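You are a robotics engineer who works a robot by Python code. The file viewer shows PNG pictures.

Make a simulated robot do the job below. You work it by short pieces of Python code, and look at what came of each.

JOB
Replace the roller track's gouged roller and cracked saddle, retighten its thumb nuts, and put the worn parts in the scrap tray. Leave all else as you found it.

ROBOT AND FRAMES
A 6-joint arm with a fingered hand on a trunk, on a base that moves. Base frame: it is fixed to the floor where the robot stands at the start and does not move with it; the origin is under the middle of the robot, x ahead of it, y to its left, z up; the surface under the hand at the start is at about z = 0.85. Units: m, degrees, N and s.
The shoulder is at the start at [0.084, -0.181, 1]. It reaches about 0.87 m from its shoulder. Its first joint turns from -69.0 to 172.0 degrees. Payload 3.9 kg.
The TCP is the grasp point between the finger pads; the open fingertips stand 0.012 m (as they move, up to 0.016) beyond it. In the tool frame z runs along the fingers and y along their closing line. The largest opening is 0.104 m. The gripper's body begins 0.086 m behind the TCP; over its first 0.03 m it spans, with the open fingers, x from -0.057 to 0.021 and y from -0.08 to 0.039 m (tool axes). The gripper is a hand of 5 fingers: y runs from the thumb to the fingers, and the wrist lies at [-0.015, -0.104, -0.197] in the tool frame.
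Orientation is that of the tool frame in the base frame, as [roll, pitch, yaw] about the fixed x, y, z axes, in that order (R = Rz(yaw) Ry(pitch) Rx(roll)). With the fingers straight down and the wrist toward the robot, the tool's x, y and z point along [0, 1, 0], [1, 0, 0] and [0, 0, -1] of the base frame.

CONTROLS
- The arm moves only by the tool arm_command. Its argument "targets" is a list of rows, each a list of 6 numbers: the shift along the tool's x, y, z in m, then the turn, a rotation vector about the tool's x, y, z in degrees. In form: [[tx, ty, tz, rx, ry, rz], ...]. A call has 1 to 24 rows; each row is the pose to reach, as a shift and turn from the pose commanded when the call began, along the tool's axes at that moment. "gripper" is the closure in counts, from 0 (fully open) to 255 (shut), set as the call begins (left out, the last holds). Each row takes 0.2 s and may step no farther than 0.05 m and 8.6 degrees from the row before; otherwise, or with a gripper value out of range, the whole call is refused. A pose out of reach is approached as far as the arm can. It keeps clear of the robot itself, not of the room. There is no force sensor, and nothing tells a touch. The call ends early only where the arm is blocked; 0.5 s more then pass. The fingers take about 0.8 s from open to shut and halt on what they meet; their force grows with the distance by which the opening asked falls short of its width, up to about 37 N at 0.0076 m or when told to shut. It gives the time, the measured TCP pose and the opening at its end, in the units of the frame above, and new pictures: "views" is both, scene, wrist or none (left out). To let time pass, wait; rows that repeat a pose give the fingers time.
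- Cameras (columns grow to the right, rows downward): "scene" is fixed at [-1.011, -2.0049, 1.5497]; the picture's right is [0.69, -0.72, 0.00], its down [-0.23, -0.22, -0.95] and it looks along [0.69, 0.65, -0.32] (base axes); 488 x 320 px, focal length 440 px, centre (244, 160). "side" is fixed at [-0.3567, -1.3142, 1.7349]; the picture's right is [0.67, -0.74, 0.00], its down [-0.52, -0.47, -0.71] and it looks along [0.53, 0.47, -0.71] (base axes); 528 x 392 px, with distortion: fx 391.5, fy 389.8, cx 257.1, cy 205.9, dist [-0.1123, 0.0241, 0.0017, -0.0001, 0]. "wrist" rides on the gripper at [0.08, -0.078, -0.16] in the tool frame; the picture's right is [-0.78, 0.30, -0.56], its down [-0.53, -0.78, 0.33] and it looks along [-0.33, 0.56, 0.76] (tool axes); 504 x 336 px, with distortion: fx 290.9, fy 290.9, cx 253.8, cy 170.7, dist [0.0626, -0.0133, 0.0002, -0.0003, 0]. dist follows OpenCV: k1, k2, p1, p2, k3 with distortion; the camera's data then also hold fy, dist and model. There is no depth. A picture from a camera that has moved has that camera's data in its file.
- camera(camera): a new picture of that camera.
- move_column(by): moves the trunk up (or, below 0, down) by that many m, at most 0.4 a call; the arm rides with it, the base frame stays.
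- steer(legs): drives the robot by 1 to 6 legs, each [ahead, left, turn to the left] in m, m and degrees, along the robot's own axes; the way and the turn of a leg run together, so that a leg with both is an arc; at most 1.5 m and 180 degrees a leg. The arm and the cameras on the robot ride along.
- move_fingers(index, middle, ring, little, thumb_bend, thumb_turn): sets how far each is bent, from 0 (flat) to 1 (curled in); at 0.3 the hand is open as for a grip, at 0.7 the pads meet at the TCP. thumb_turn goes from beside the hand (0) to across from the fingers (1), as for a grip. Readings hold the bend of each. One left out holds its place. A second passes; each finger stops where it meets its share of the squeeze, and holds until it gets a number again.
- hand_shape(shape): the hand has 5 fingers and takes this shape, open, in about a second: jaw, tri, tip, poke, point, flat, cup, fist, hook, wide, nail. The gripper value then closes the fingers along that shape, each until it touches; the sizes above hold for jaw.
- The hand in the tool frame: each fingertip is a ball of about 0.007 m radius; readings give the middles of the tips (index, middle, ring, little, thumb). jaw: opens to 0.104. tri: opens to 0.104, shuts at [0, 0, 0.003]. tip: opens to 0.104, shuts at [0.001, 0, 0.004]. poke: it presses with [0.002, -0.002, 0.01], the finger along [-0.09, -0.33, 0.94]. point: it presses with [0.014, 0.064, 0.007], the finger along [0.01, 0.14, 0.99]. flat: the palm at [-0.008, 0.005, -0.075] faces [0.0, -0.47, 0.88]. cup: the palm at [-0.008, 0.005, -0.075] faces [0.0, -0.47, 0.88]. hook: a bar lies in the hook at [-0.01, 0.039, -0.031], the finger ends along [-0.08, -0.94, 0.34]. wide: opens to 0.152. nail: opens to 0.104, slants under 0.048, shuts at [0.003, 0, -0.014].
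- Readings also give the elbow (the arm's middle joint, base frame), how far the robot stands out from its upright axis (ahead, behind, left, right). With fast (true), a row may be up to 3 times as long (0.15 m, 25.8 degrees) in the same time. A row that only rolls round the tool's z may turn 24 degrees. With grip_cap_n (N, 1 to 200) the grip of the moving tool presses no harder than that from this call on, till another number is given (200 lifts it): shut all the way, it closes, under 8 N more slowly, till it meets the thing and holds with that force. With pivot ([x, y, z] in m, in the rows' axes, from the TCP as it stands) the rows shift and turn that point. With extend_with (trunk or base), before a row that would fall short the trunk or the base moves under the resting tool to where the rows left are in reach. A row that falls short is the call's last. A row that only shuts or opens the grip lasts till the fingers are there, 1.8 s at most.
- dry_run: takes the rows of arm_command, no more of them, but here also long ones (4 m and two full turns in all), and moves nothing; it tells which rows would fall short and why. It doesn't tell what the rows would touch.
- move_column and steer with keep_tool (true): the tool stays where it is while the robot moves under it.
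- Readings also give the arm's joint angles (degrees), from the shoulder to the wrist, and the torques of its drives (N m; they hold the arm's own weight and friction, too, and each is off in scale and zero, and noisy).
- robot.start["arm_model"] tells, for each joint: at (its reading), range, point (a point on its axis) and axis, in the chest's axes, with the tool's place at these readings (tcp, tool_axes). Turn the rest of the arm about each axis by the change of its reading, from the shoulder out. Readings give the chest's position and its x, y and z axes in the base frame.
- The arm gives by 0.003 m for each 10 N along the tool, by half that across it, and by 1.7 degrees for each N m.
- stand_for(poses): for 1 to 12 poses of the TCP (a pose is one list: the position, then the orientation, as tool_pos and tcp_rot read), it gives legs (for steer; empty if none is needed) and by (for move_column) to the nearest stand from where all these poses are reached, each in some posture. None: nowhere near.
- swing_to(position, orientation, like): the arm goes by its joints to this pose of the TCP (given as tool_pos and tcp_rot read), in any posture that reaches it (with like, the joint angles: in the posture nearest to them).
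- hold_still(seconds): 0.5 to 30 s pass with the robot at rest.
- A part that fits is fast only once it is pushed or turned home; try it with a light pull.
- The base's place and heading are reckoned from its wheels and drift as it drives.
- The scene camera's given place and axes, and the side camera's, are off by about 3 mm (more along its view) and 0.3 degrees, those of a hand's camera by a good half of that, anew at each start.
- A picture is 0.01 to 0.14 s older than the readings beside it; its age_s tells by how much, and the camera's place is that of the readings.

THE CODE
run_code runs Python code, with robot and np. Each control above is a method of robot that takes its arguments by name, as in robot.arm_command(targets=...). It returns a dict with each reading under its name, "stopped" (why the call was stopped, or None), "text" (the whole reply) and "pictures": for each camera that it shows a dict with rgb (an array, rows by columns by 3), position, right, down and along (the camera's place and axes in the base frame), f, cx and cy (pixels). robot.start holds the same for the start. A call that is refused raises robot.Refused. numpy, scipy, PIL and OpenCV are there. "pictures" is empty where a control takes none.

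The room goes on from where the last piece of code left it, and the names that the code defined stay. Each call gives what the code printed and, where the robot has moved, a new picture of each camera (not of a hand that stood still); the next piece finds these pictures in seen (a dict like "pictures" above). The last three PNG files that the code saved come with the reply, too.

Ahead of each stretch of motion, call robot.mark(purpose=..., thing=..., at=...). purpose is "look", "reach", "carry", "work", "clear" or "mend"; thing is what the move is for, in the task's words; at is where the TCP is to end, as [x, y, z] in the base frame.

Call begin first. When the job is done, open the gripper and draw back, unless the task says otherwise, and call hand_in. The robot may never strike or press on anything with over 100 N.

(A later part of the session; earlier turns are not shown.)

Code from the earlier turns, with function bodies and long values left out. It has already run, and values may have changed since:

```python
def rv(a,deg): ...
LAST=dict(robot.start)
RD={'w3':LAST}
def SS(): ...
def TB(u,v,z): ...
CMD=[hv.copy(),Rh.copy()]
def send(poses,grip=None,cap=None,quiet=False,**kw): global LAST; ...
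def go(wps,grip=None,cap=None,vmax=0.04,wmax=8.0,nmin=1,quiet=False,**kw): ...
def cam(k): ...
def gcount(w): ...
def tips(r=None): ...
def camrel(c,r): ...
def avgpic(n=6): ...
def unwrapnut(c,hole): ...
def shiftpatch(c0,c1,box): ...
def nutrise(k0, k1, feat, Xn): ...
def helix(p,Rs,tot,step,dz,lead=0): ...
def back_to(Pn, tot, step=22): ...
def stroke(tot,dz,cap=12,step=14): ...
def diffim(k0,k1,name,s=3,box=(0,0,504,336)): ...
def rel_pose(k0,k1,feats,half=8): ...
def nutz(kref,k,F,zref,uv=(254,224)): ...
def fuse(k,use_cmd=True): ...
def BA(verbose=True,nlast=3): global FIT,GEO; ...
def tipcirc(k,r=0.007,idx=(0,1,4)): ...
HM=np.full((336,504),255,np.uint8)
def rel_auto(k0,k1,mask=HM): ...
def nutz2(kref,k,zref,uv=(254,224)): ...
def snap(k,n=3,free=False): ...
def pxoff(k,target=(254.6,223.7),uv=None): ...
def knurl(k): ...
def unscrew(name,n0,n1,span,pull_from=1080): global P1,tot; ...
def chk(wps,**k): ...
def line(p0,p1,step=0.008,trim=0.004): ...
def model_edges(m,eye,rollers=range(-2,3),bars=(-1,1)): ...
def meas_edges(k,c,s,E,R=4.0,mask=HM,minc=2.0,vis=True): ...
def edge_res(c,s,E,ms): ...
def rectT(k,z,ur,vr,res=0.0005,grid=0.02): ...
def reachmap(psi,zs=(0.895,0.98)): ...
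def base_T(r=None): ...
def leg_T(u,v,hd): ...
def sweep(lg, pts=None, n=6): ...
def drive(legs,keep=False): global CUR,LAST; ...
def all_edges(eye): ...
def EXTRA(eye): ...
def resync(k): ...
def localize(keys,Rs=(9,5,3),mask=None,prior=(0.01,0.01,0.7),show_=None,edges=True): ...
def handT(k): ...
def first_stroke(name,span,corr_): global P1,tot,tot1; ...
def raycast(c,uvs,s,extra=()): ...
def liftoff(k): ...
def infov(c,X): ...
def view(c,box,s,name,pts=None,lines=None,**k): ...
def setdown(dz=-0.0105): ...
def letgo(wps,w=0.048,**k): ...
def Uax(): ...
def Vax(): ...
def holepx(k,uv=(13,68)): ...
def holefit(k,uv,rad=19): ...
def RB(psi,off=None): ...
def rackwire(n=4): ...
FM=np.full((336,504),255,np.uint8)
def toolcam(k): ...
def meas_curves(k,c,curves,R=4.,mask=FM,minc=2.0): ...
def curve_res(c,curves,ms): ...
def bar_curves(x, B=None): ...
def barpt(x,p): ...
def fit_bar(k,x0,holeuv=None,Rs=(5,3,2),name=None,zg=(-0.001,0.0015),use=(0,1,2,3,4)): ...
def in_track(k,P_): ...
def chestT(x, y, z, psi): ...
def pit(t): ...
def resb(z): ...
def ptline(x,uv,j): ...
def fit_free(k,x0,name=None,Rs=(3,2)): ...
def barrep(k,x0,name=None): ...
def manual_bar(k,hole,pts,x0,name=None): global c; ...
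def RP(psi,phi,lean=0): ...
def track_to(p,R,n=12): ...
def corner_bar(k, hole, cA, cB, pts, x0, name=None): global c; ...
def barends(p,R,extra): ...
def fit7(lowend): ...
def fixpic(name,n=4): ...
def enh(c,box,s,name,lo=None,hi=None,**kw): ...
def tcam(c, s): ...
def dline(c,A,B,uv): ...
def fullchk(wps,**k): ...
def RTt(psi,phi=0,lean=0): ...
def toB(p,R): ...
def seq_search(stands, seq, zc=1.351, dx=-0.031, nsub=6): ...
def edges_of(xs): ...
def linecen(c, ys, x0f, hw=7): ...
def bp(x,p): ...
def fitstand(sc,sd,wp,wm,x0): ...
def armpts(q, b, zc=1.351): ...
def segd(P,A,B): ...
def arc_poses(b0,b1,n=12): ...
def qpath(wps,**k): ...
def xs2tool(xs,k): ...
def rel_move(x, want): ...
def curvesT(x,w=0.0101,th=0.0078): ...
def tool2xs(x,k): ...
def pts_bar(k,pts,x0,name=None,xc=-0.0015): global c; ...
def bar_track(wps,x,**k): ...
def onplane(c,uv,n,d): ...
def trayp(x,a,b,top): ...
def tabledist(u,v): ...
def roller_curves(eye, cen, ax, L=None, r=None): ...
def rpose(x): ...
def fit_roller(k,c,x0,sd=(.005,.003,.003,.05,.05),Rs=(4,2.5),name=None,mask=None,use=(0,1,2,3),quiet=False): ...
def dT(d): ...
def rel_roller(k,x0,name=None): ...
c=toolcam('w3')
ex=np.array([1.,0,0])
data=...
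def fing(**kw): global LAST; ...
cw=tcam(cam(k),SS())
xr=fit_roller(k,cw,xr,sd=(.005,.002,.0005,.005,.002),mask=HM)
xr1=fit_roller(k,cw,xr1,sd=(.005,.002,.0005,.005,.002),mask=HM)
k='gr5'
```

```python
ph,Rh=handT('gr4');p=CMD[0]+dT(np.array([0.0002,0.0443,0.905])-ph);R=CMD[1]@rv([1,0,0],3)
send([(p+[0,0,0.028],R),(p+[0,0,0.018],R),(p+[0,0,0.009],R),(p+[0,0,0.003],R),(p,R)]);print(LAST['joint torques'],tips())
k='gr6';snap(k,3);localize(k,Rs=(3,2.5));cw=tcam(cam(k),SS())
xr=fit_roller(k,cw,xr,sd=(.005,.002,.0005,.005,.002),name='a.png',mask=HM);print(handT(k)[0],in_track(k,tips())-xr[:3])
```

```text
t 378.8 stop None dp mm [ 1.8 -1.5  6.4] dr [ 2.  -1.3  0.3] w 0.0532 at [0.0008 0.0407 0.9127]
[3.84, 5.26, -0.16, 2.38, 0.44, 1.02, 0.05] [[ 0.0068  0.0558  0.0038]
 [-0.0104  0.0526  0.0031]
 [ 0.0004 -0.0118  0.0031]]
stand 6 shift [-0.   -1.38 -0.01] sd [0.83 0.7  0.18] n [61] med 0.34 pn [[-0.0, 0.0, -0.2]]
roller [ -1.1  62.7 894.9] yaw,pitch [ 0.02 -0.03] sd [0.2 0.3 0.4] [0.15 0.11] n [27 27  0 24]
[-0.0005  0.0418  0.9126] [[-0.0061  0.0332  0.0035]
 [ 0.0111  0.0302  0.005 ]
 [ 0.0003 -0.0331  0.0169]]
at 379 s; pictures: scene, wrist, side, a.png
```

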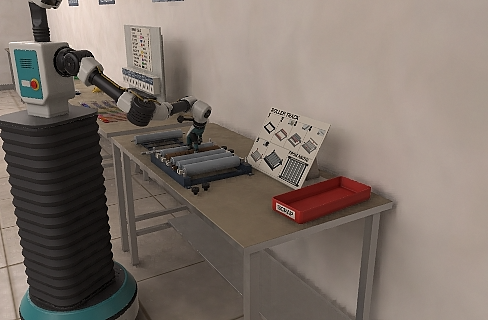

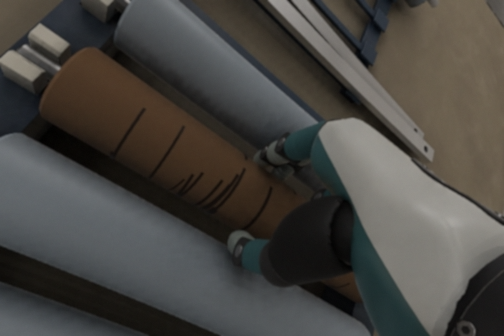

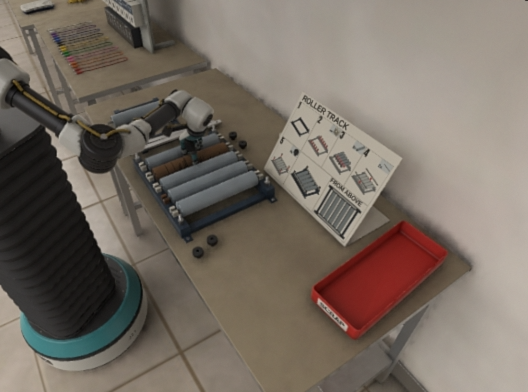

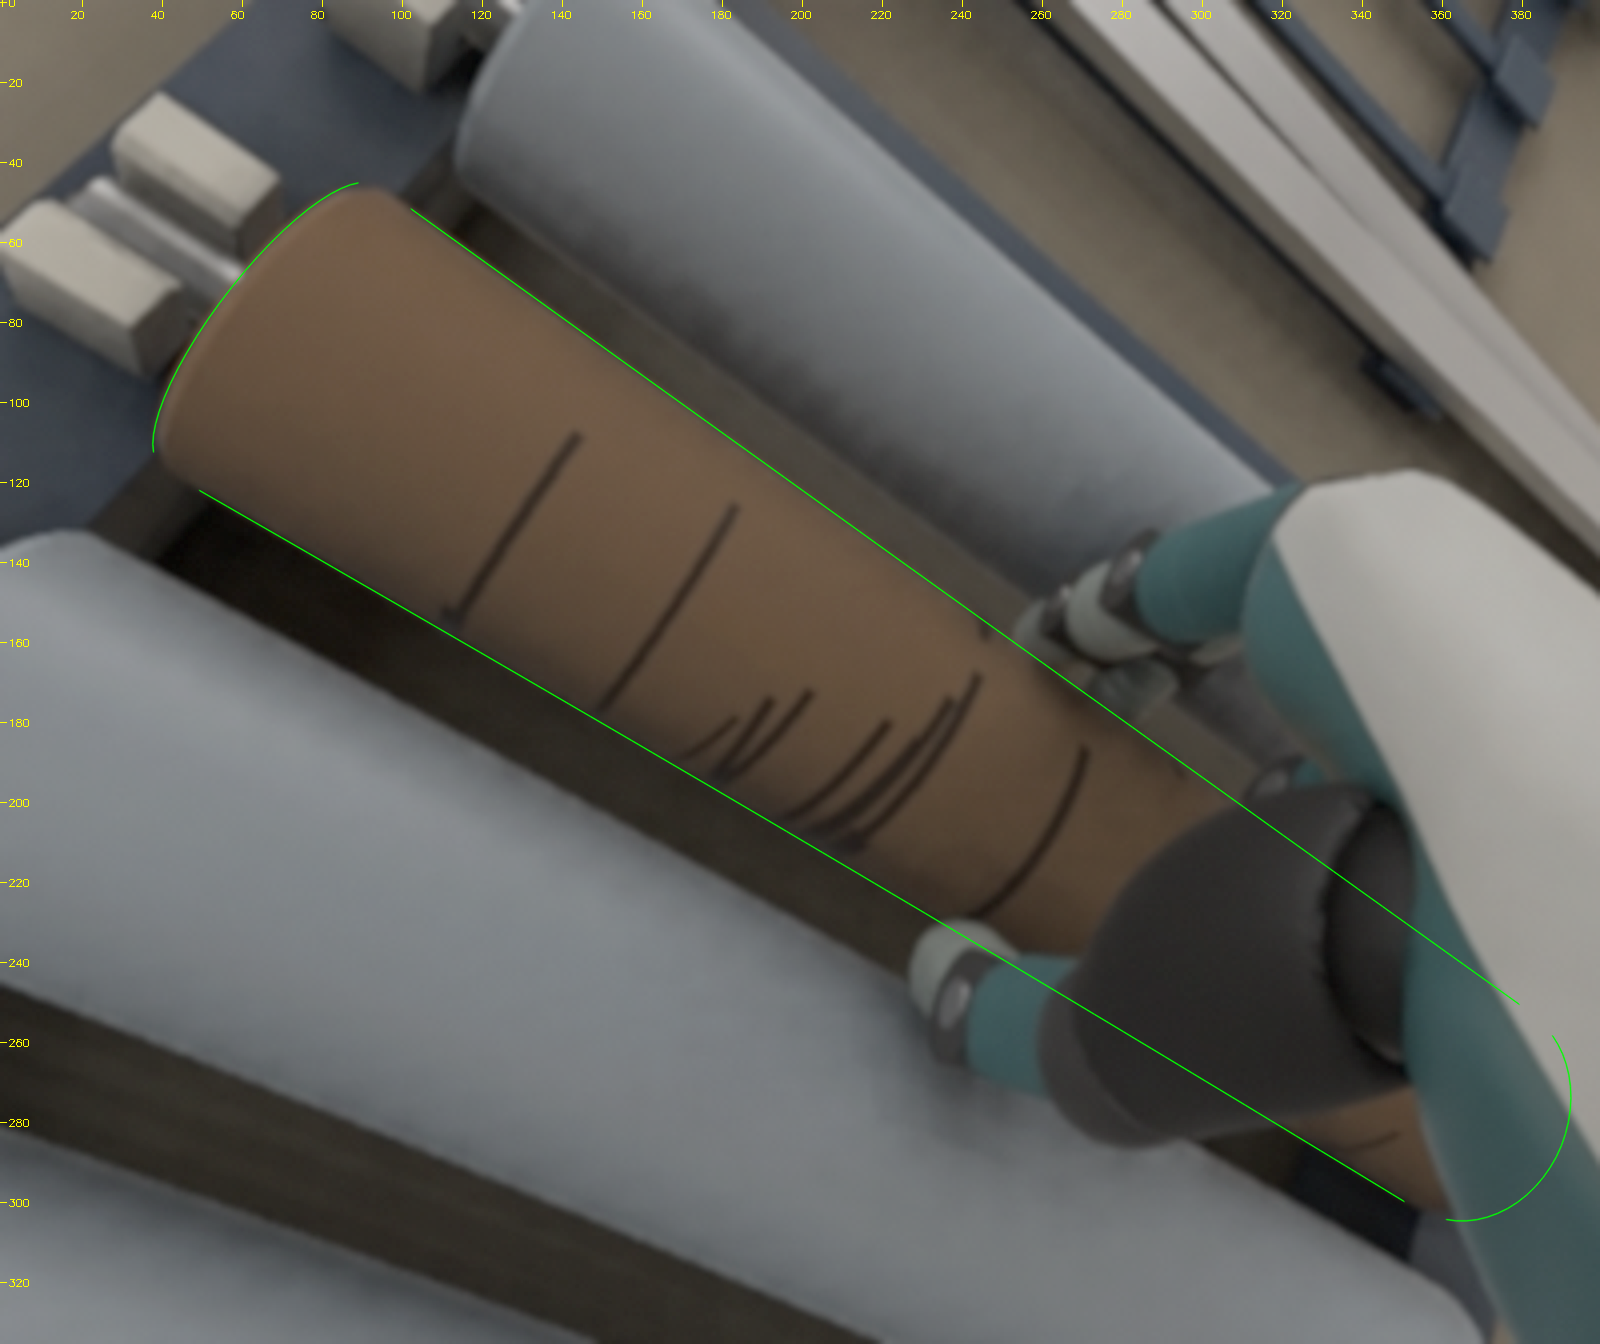

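```python
c=toolcam('gr5')
for n,uv,x in [('mid tip',(276.5,172),-0.0105),('mid DIP housing inner end',(298,165),-0.017),('idx tip',(262,159.5),0.007),('idx DIP',(264.7,149.7),0.0147),('idx PIP',(281,141.5),0.0155)]:
    print(n,(onplane(c,uv,ex,x)*1e3).round(1))
c=toolcam('nb_m0')
for n,uv,x in [('mid tip',(267.5,194),-0.008),('mid DIP centre',(281,179),-0.008),('idx DIP centre',(264,168),0.008)]:
    print(n,(onplane(c,uv,ex,x)*1e3).round(1))
SD=fixpic('side');cS=tcam(SD,FIT['S'][0]);view(cS,(170,115,225,175),18,'side.png',ticks=10,pts=in_track(k,tips()))
SC=fixpic('scene');cC=tcam(SC,FIT['S'][0]);view(cC,(175,115,220,160),18,'scene.png',ticks=10,pts=in_track(k,tips()))
enh(toolcam(k),(240,120,335,215),12,'a.png',pts=tips(),ticks=10)
```

```text
mid tip [-10.5  55.3   8.1]
mid DIP housing inner end [-17.   59.4  -9.3]
idx tip [ 7.  54.2  4.6]
idx DIP [ 14.7  50.7 -10.7]
idx PIP [ 15.5  46.1 -32. ]
mid tip [-8.  31.6  6.3]
mid DIP centre [-8.  41.  -6.2]
idx DIP centre [ 8.  40.4 -6. ]
at 379 s; pictures: side.png, scene.png, a.png
```

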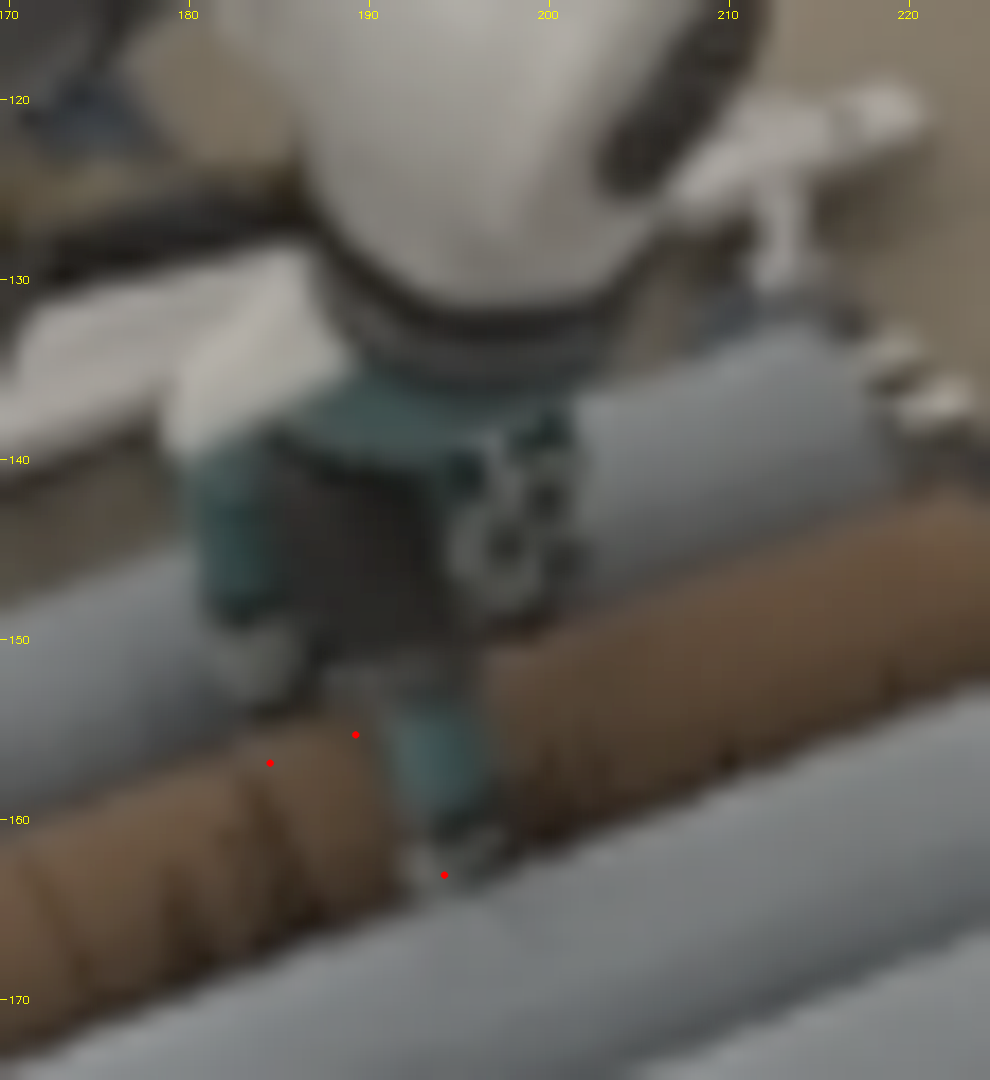

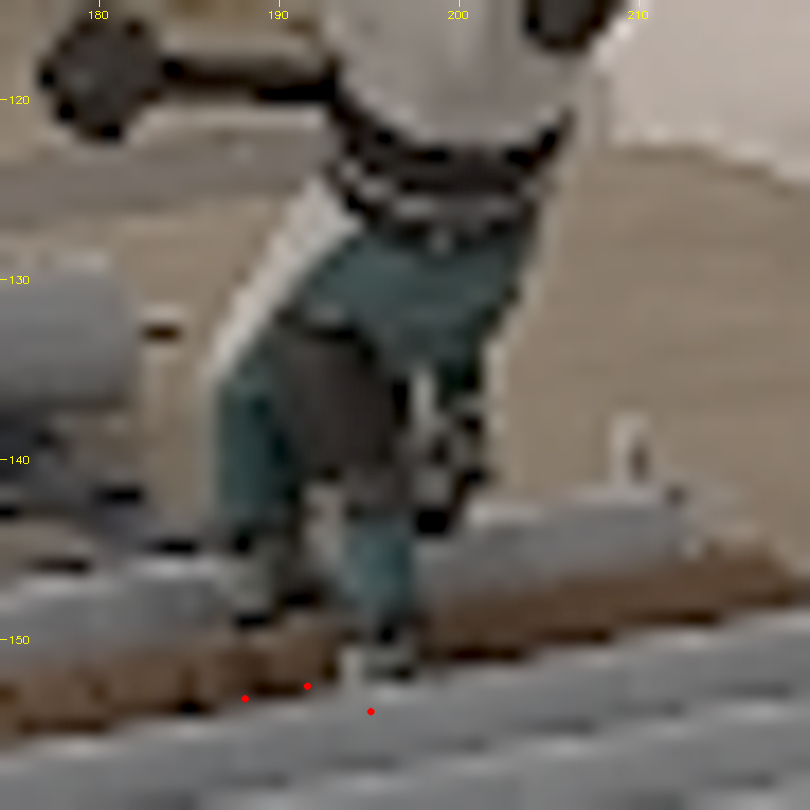

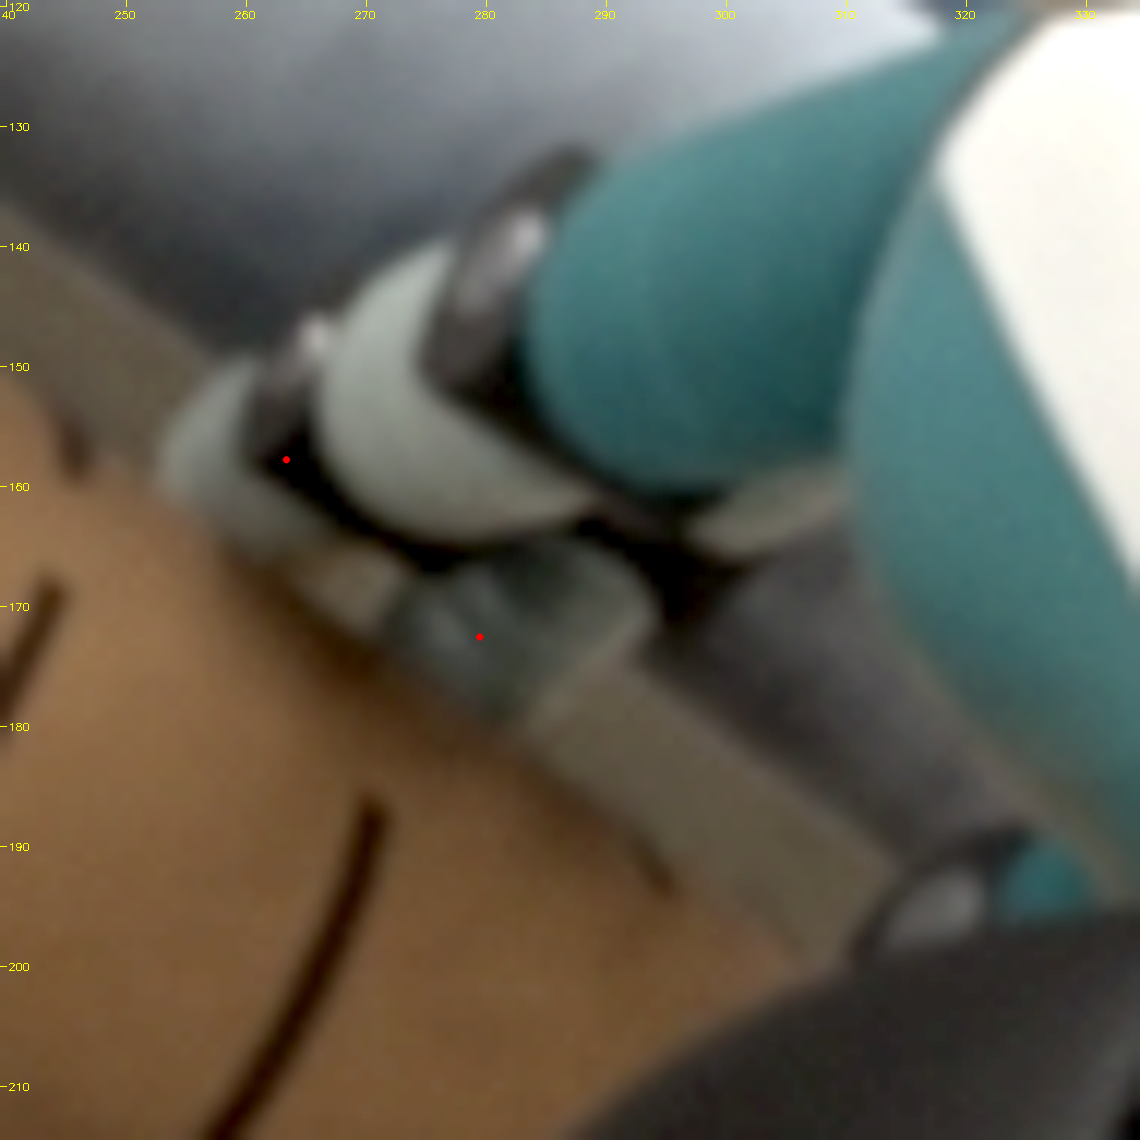

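```python
p=CMD[0].copy();R=CMD[1].copy();send([(p+[0,0,0.012],R),(p+[0,0,0.028],R),(p+[0,0,0.035],R)])
fing(middle=0.97,ring=0.335)
print(LAST['fingertips'])
k='gr7';snap(k,3);localize(k,Rs=(4,2.5));print(handT(k)[0],in_track(k,np.array(LAST['fingertips'])[[0,2,4]]))
enh(toolcam(k),(220,120,345,275),9,'a.png',pts=np.array(LAST['fingertips']),ticks=10)
```

```text
t 380.6 stop None dp mm [3.2 0.7 0.3] dr [ 0.2 -0.4  0.3] w 0.0541 at [0.0011 0.0445 0.9416]
t 381.9 None bend [0.33, 0.7, 0.82, 0.96, 0.67, 1.0] tips [[6.8, 55.8, 3.8], [-10.7, 14.0, -2.9], [1.1, -12.5, 2.8]] w 0.0539 dp [3.3 0.8 0.1]
[[0.0068, 0.0558, 0.0038], [-0.0107, 0.014, -0.0029], [-0.0272, 0.0, -0.0338], [-0.0365, -0.0087, -0.0621], [0.0011, -0.0125, 0.0028]]
stand 6 shift [1.1  0.81 0.19] sd [0.85 0.72 0.18] n [76] med 0.35 pn [[-0.0, -0.0, -0.6]]
[0.0007 0.0438 0.9403] [[-0.0059  0.0974  0.9242]
 [ 0.0277  0.0512  0.9734]
 [-0.0005  0.031   0.9404]]
at 382 s; pictures: scene, wrist, side, a.png
```

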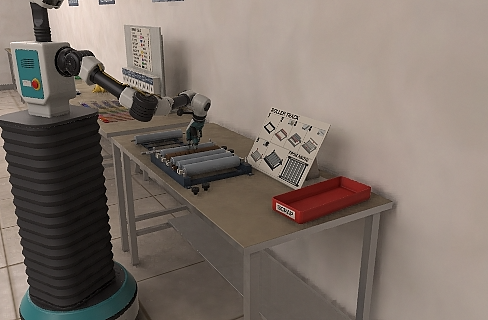

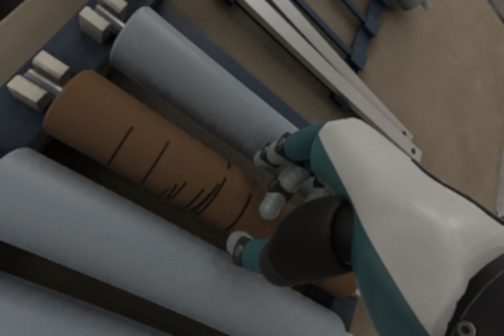

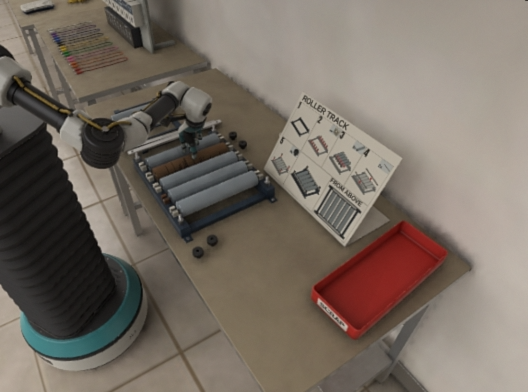

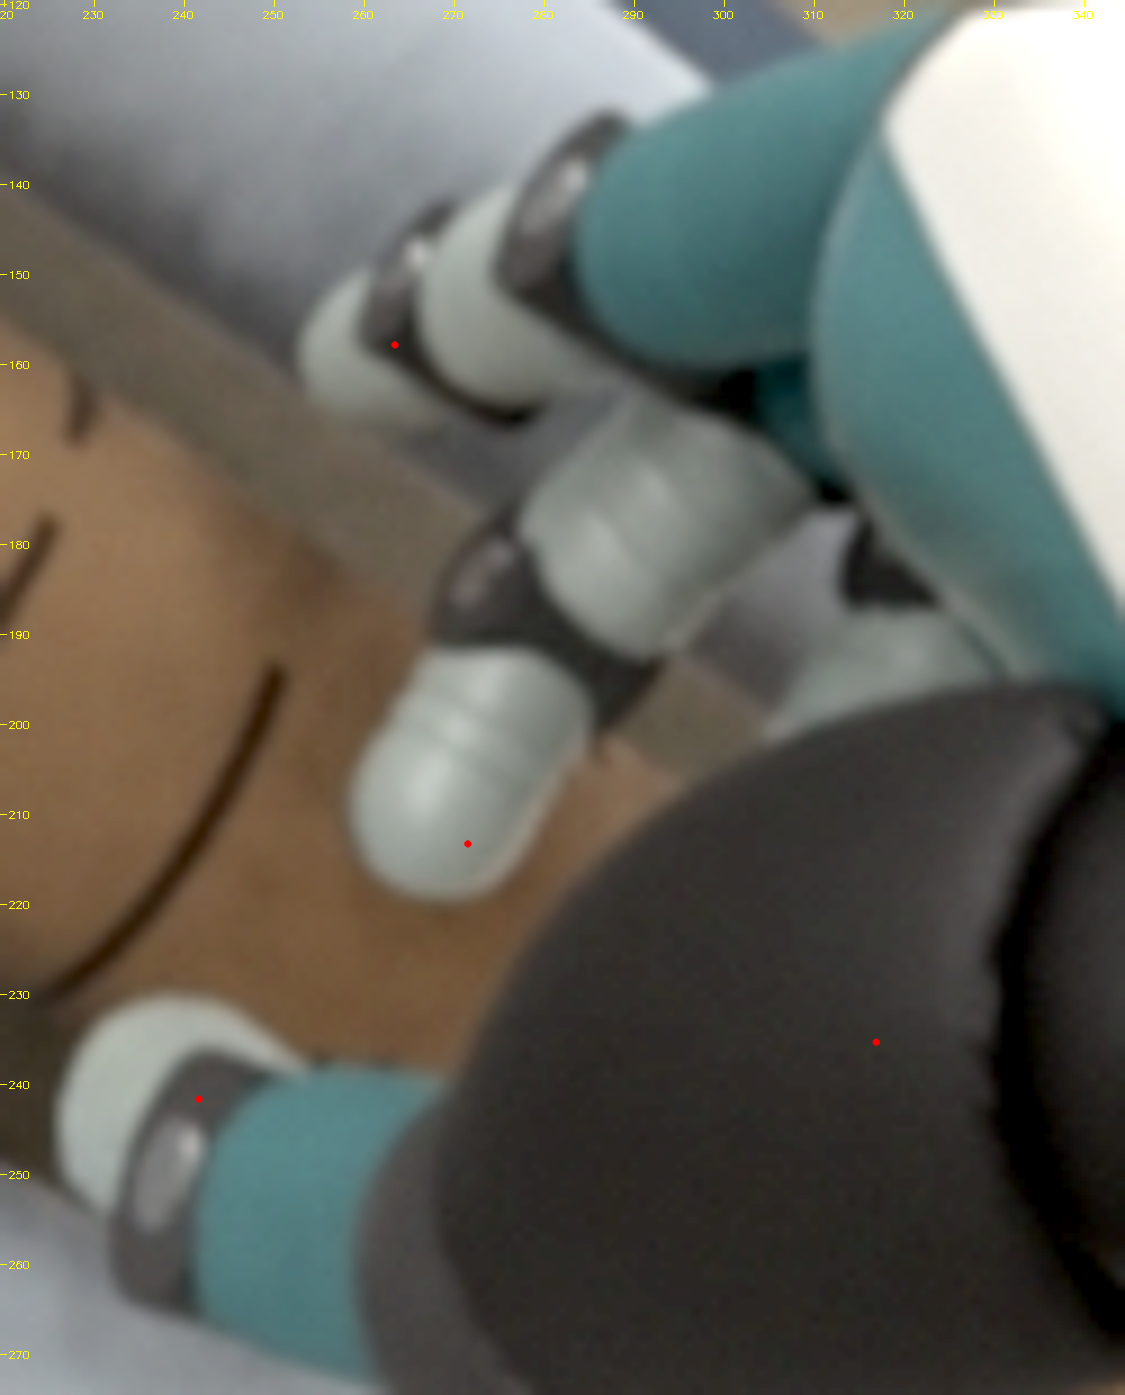

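```python
print(LAST['text'])
fing(middle=0.97,ring=0.335)
print(LAST['fingertips'])
k='gr7';snap(k,3)
enh(toolcam(k),(220,120,345,275),9,'a.png',pts=np.array(LAST['fingertips']),ticks=10)
```

```text
clock: 381.9
tool_pos: [0.2669, -0.4713, 0.9414]
tcp_rot: [-167.3, 0.3, 163.9]
grip_width: 0.0539
shape: fingers
bend: [0.33, 0.7, 0.82, 0.96, 0.67, 1.0]
fingertips: [[0.0068, 0.0558, 0.0038], [-0.0107, 0.014, -0.0029], [-0.0272, 0.0, -0.0338], [-0.0365, -0.0087, -0.0621], [0.0011, -0.0125, 0.0028]]
joint angles: [-1.4, 61.9, 0.0, 92.7, 82.2, -76.8, -59.4]
joint torques: [7.99, 13.46, -0.13, 3.2, -0.31, 0.29, 0.03]
elbow: [-0.0505, -0.5342, 1.1957]
trunk travel left (down, up): [-0.454, 0.003]
robot x, y, heading: [-0.2063, -0.0828, 13.9]
stands out: [0.434, 0.294, 0.284, 0.595]
chest position: [-0.2318, -0.0972, 1.35]
chest axes: [[0.9685, 0.2488, -0.0002], [-0.2488, 0.9685, 0.0042], [0.0013, -0.004, 1.0]]
t 383.3 None bend [0.33, 0.88, 0.62, 0.96, 0.67, 1.0] tips [[6.8, 55.8, 3.8], [-9.7, -17.4, -34.4], [1.1, -12.5, 2.8]] w 0.0538 dp [3.3 0.8 0.1]
[[0.0068, 0.0558, 0.0038], [-0.0097, -0.0174, -0.0344], [-0.026, 0.0256, -0.0141], [-0.0365, -0.0087, -0.0621], [0.0011, -0.0125, 0.0028]]
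at 383 s; pictures: scene, wrist, side, a.png
```

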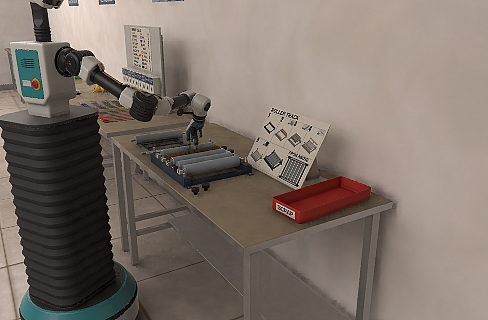

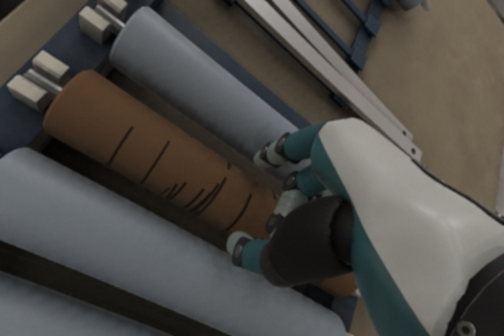

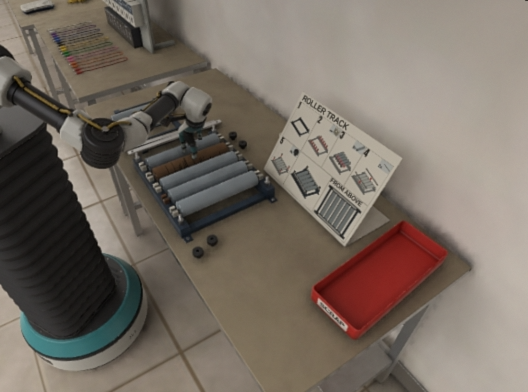

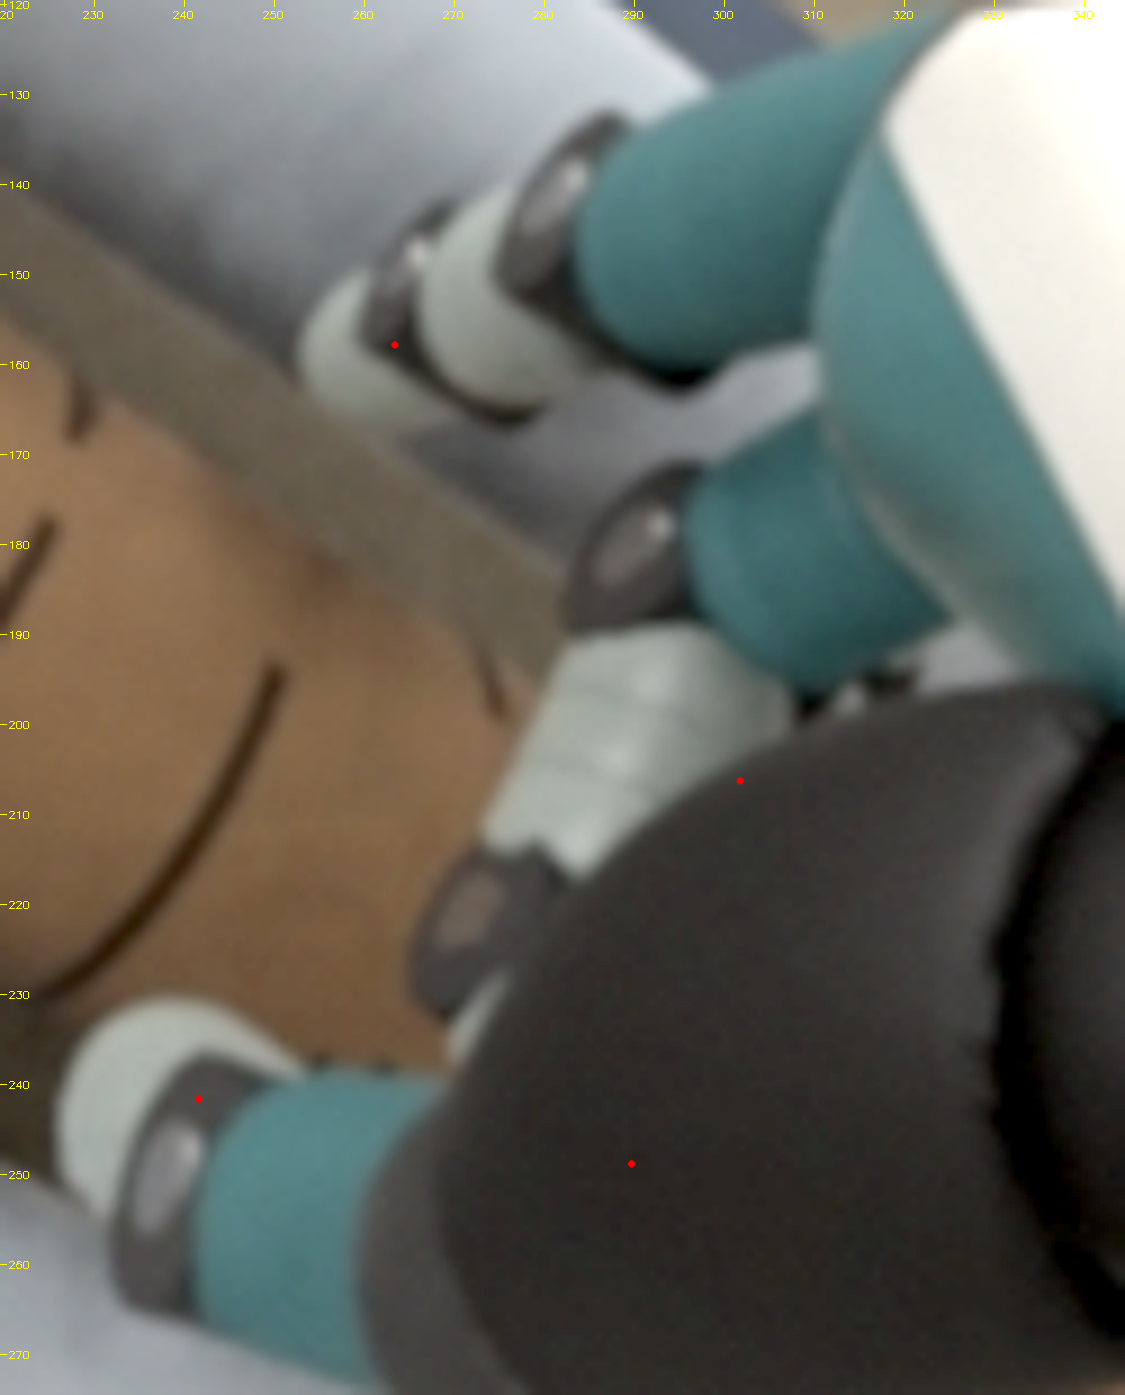

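```python
fing(middle=0.97,ring=0.335)
print(LAST['fingertips'])
if LAST['bend'][2]>0.36: fing(ring=0.335);print(LAST['fingertips'])
k='gr7';snap(k,3)
enh(toolcam(k),(220,120,345,275),9,'a.png',pts=np.array(LAST['fingertips']),ticks=10)
```

```text
t 384.6 None bend [0.33, 0.96, 0.47, 0.96, 0.67, 1.0] tips [[6.8, 55.8, 3.8], [-10.1, -12.4, -50.5], [1.1, -12.5, 2.8]] w 0.0538 dp [3.3 0.8 0.1]
[[0.0068, 0.0558, 0.0038], [-0.0101, -0.0124, -0.0505], [-0.0275, 0.0395, -0.0041], [-0.0365, -0.0087, -0.0621], [0.0011, -0.0125, 0.0028]]
t 385.9 None bend [0.33, 0.97, 0.34, 0.96, 0.67, 1.0] tips [[6.8, 55.8, 3.8], [-10.0, -9.2, -53.6], [1.1, -12.5, 2.8]] w 0.0538 dp [3.3 0.8 0.1]
[[0.0068, 0.0558, 0.0038], [-0.01, -0.0092, -0.0536], [-0.0272, 0.0549, 0.0004], [-0.0365, -0.0087, -0.0621], [0.0011, -0.0125, 0.0028]]
at 386 s; pictures: scene, wrist, side, a.png
```

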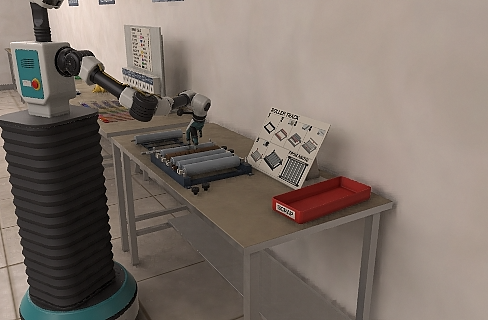

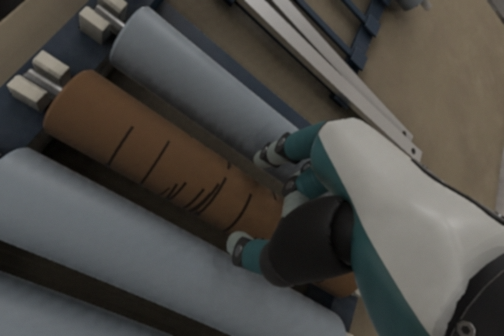

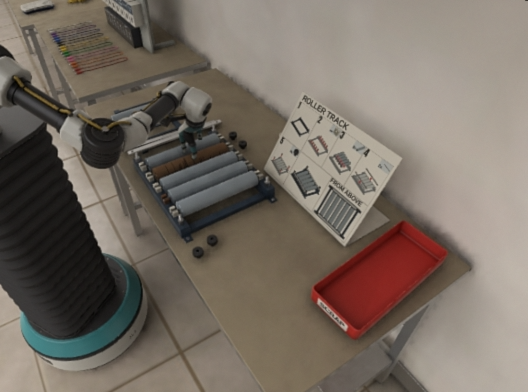

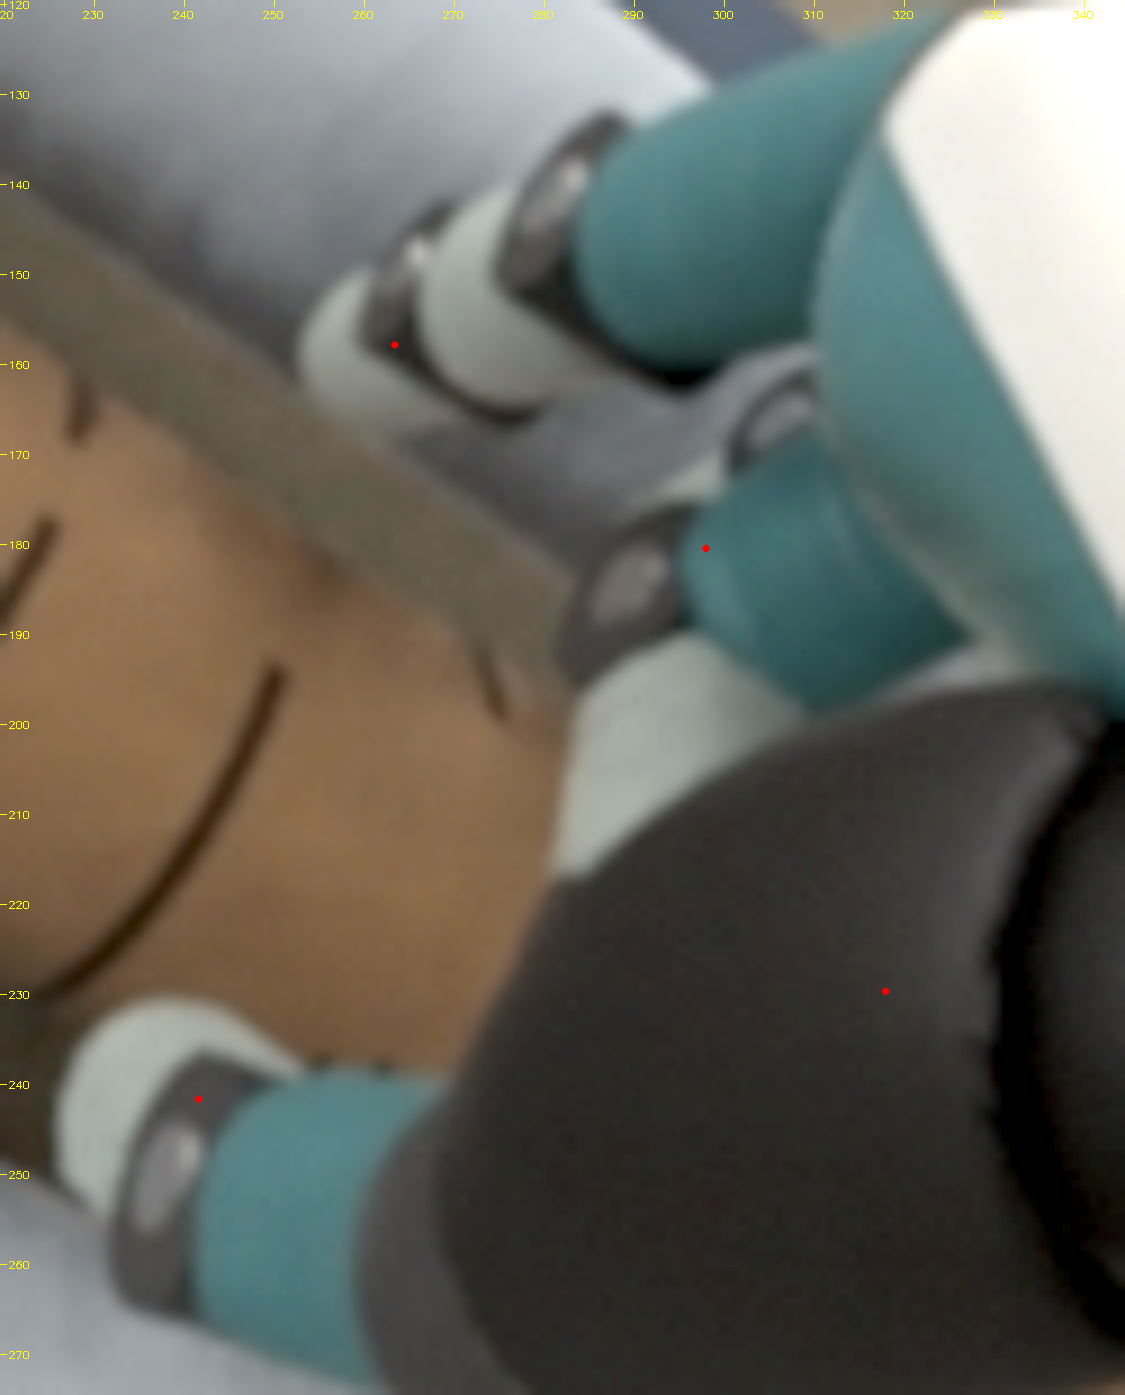

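```python
c=toolcam(k);print('ring DIP',(onplane(c,(306,166),ex,-0.0197)*1e3).round(1),'mid PIP',(onplane(c,(290,184.5),ex,-0.0015)*1e3).round(1))
localize(k,Rs=(4,2.5));cw=tcam(cam(k),SS());ph,Rh=handT(k)
xr=fit_roller(k,cw,xr,sd=(.005,.002,.0005,.005,.002),mask=HM);xr1=fit_roller(k,cw,xr1,sd=(.005,.002,.0005,.005,.002),mask=HM)
print(ph,in_track(k,np.array(LAST['fingertips'])[[0,2,4]]))
```

```text
ring DIP [-19.7  57.3 -16. ] mid PIP [ -1.5  23.  -30. ]
stand 6 shift [ 0.04  0.06 -0.04] sd [0.85 0.72 0.18] n [87] med 0.42 pn [[-0.0, -0.0, -0.8]]
roller [ -1.   63.3 895.1] yaw,pitch [ 0.09 -0.04] sd [0.2 0.2 0.4] [0.14 0.11] n [30 30  0 24]
roller [ -0.2 130.5 893.4] yaw,pitch [0.11 0.09] sd [0.2 0.3 0.4] [0.17 0.11] n [27 36  0 24]
[0.0006 0.0437 0.9401] [[-0.006   0.0973  0.924 ]
 [ 0.028   0.0971  0.9276]
 [-0.0005  0.0309  0.9401]]
at 386 s; pictures: none, as the robot has not moved
```

```python
fing(ring=0.345,thumb_bend=0.68)
T5=np.array(LAST['fingertips']);print(T5[[0,2,4]])
p=CMD[0]+dT(np.array([-0.0015,0.042,0.9035])-ph);R=CMD[1]@rv([1,0,0],-3.3)
send([(p+[0,0,0.028],R),(p+[0,0,0.018],R),(p+[0,0,0.009],R),(p+[0,0,0.003],R),(p,R)]);print(LAST['joint torques'],np.array(LAST['fingertips'])[[0,2,4]])
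k='gr8';snap(k,3);localize(k,Rs=(3,2.5));cw=tcam(cam(k),SS())
xr=fit_roller(k,cw,xr,sd=(.005,.002,.0005,.005,.002),name='a.png',mask=HM);print(handT(k)[0],in_track(k,np.array(LAST['fingertips'])[[0,2,4]])-xr[:3])
```

```text
t 386.8 None bend [0.33, 0.97, 0.34, 0.96, 0.69, 1.0] tips [[6.8, 55.8, 3.8], [-10.0, -9.2, -53.6], [0.4, -10.6, 3.5]] w 0.0517 dp [3.3 0.8 0.1]
[[ 0.0068  0.0558  0.0038]
 [-0.0272  0.0549  0.0004]
 [ 0.0004 -0.0106  0.0035]]
t 388.3 stop None dp mm [ 2.8 -0.  -0. ] dr [ 0.2 -0.5  0. ] w 0.0505 at [-0.0019  0.0408  0.9047]
[7.1, 13.57, -0.09, 3.17, -0.36, 0.38, -0.03] [[ 0.0068  0.0558  0.0038]
 [-0.0273  0.0539  0.0003]
 [ 0.0012 -0.01    0.0013]]
stand 6 shift [-0.63 -1.54 -0.19] sd [0.84 0.7  0.2 ] n [70] med 0.42 pn [[0.0, 0.0, -0.5]]
roller [ -1.   63.4 894.9] yaw,pitch [ 0.1  -0.03] sd [0.2 0.3 0.4] [0.14 0.11] n [27 27  0 22]
[-0.0018  0.0424  0.9043] [[-0.0075  0.0334 -0.0036]
 [ 0.0266  0.0321  0.0003]
 [-0.0021 -0.0311  0.0097]]
at 388 s; pictures: scene, wrist, side, a.png
```

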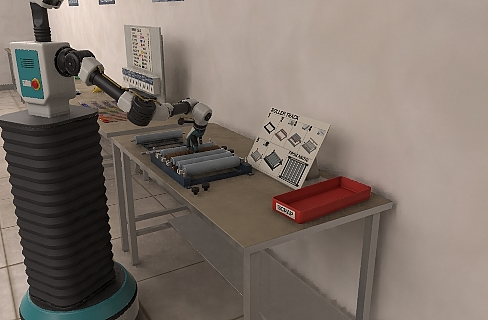

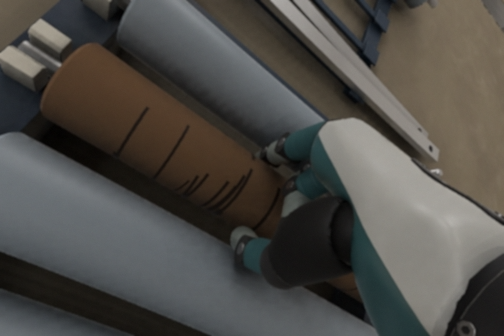

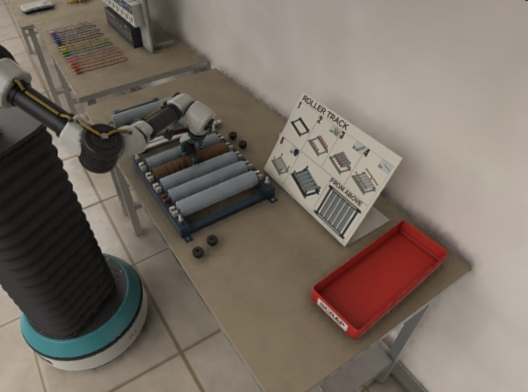

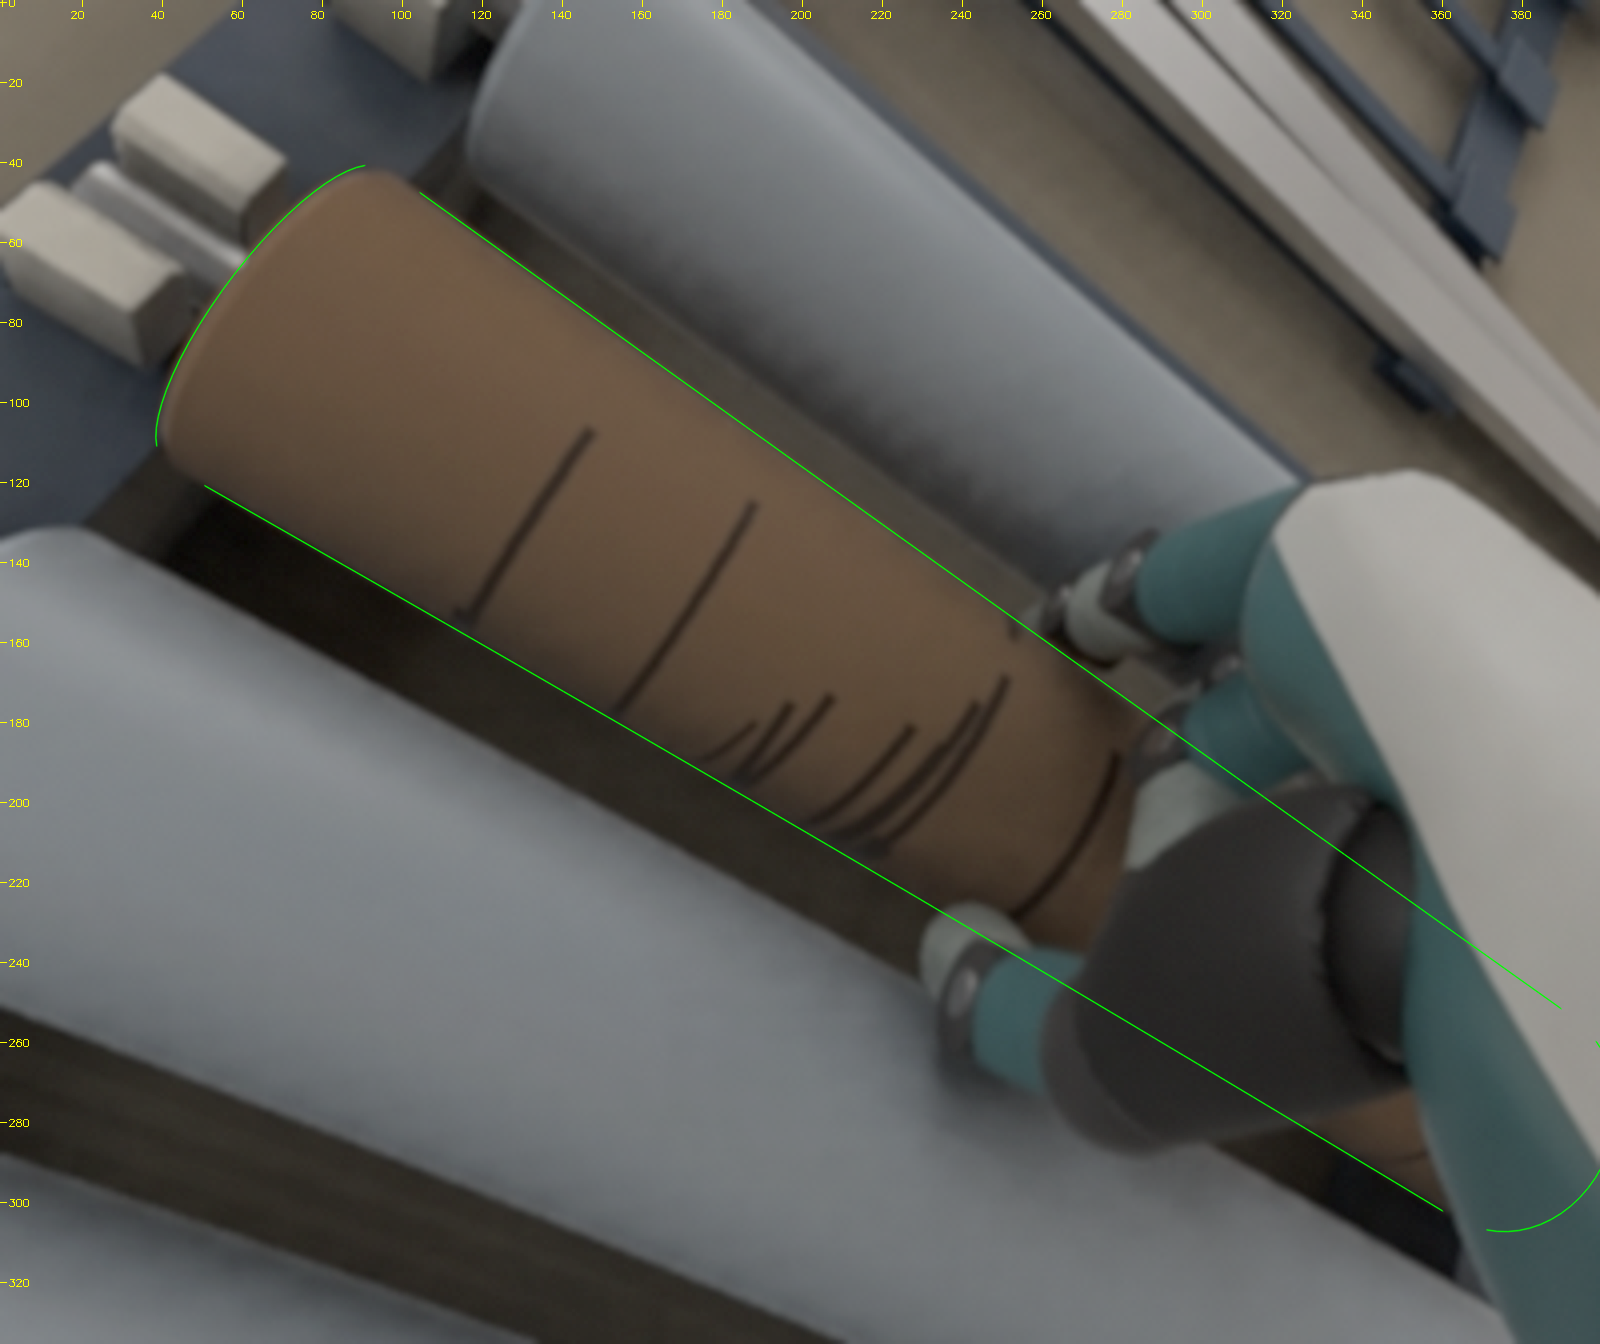

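```python
def tips3(r=None): return np.array((r or LAST)['fingertips'])[[0,2,4]]
def rel_roller(k,x0,name=None):
    x=fit_roller(k,toolcam(k),x0,sd=(.005,.002,.004,.05,.1),name=name,mask=FM,Rs=(5,3,2));T=tips3(RD[k]);cen,ax=rpose(x)
    print('  tips vs axis',np.round([(t-cen)-ax*((t-cen)@ax) for t in T],4)[:,1:].tolist(),'world ends',np.round(in_track(k,[cen+ax*0.152,cen-ax*0.152]),4).tolist());return x
ph,Rh=handT(k);xg0=rel_roller(k,np.r_[(xr[:3]-ph)@Rh,0,0])
fing(index=0.40,ring=0.37,thumb_bend=0.76);print(tips3(),LAST['joint torques'])
k='gr9';snap(k,3);xg1=rel_roller(k,xg0,'a.png')
```

```text
roller [-0.7 22.4  5.9] yaw,pitch [-0.26 -0.29] sd [0.2 0.5 1. ] [0.31 0.63] n [29 39 21  0]
  tips vs axis [[0.0334, -0.0021], [0.0313, -0.0058], [-0.0324, -0.0046]] world ends [[-0.1531, 0.0632, 0.8948], [0.1509, 0.0639, 0.8947]]
t 389.8 None bend [0.34, 0.97, 0.35, 0.96, 0.73, 1.0] tips [[6.3, 54.3, 2.3], [-10.0, -9.2, -53.6], [1.5, -5.6, 1.8]] w 0.0454 dp [3.  0.1 0.5]
[[ 0.0063  0.0543  0.0023]
 [-0.0284  0.0529  0.0004]
 [ 0.0015 -0.0056  0.0018]] [7.08, 12.53, -0.13, 3.18, -0.44, 0.32, 0.14]
roller [-0.5 24.9  5.6] yaw,pitch [ 0.32 -0.02] sd [0.2 0.5 1. ] [0.33 0.65] n [28 37 21  0]
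  tips vs axis [[0.0293, -0.0033], [0.0281, -0.0052], [-0.0305, -0.0038]] world ends [[-0.1535, 0.0663, 0.8944], [0.1505, 0.0664, 0.8958]]
at 390 s; pictures: scene, wrist, side, a.png
```

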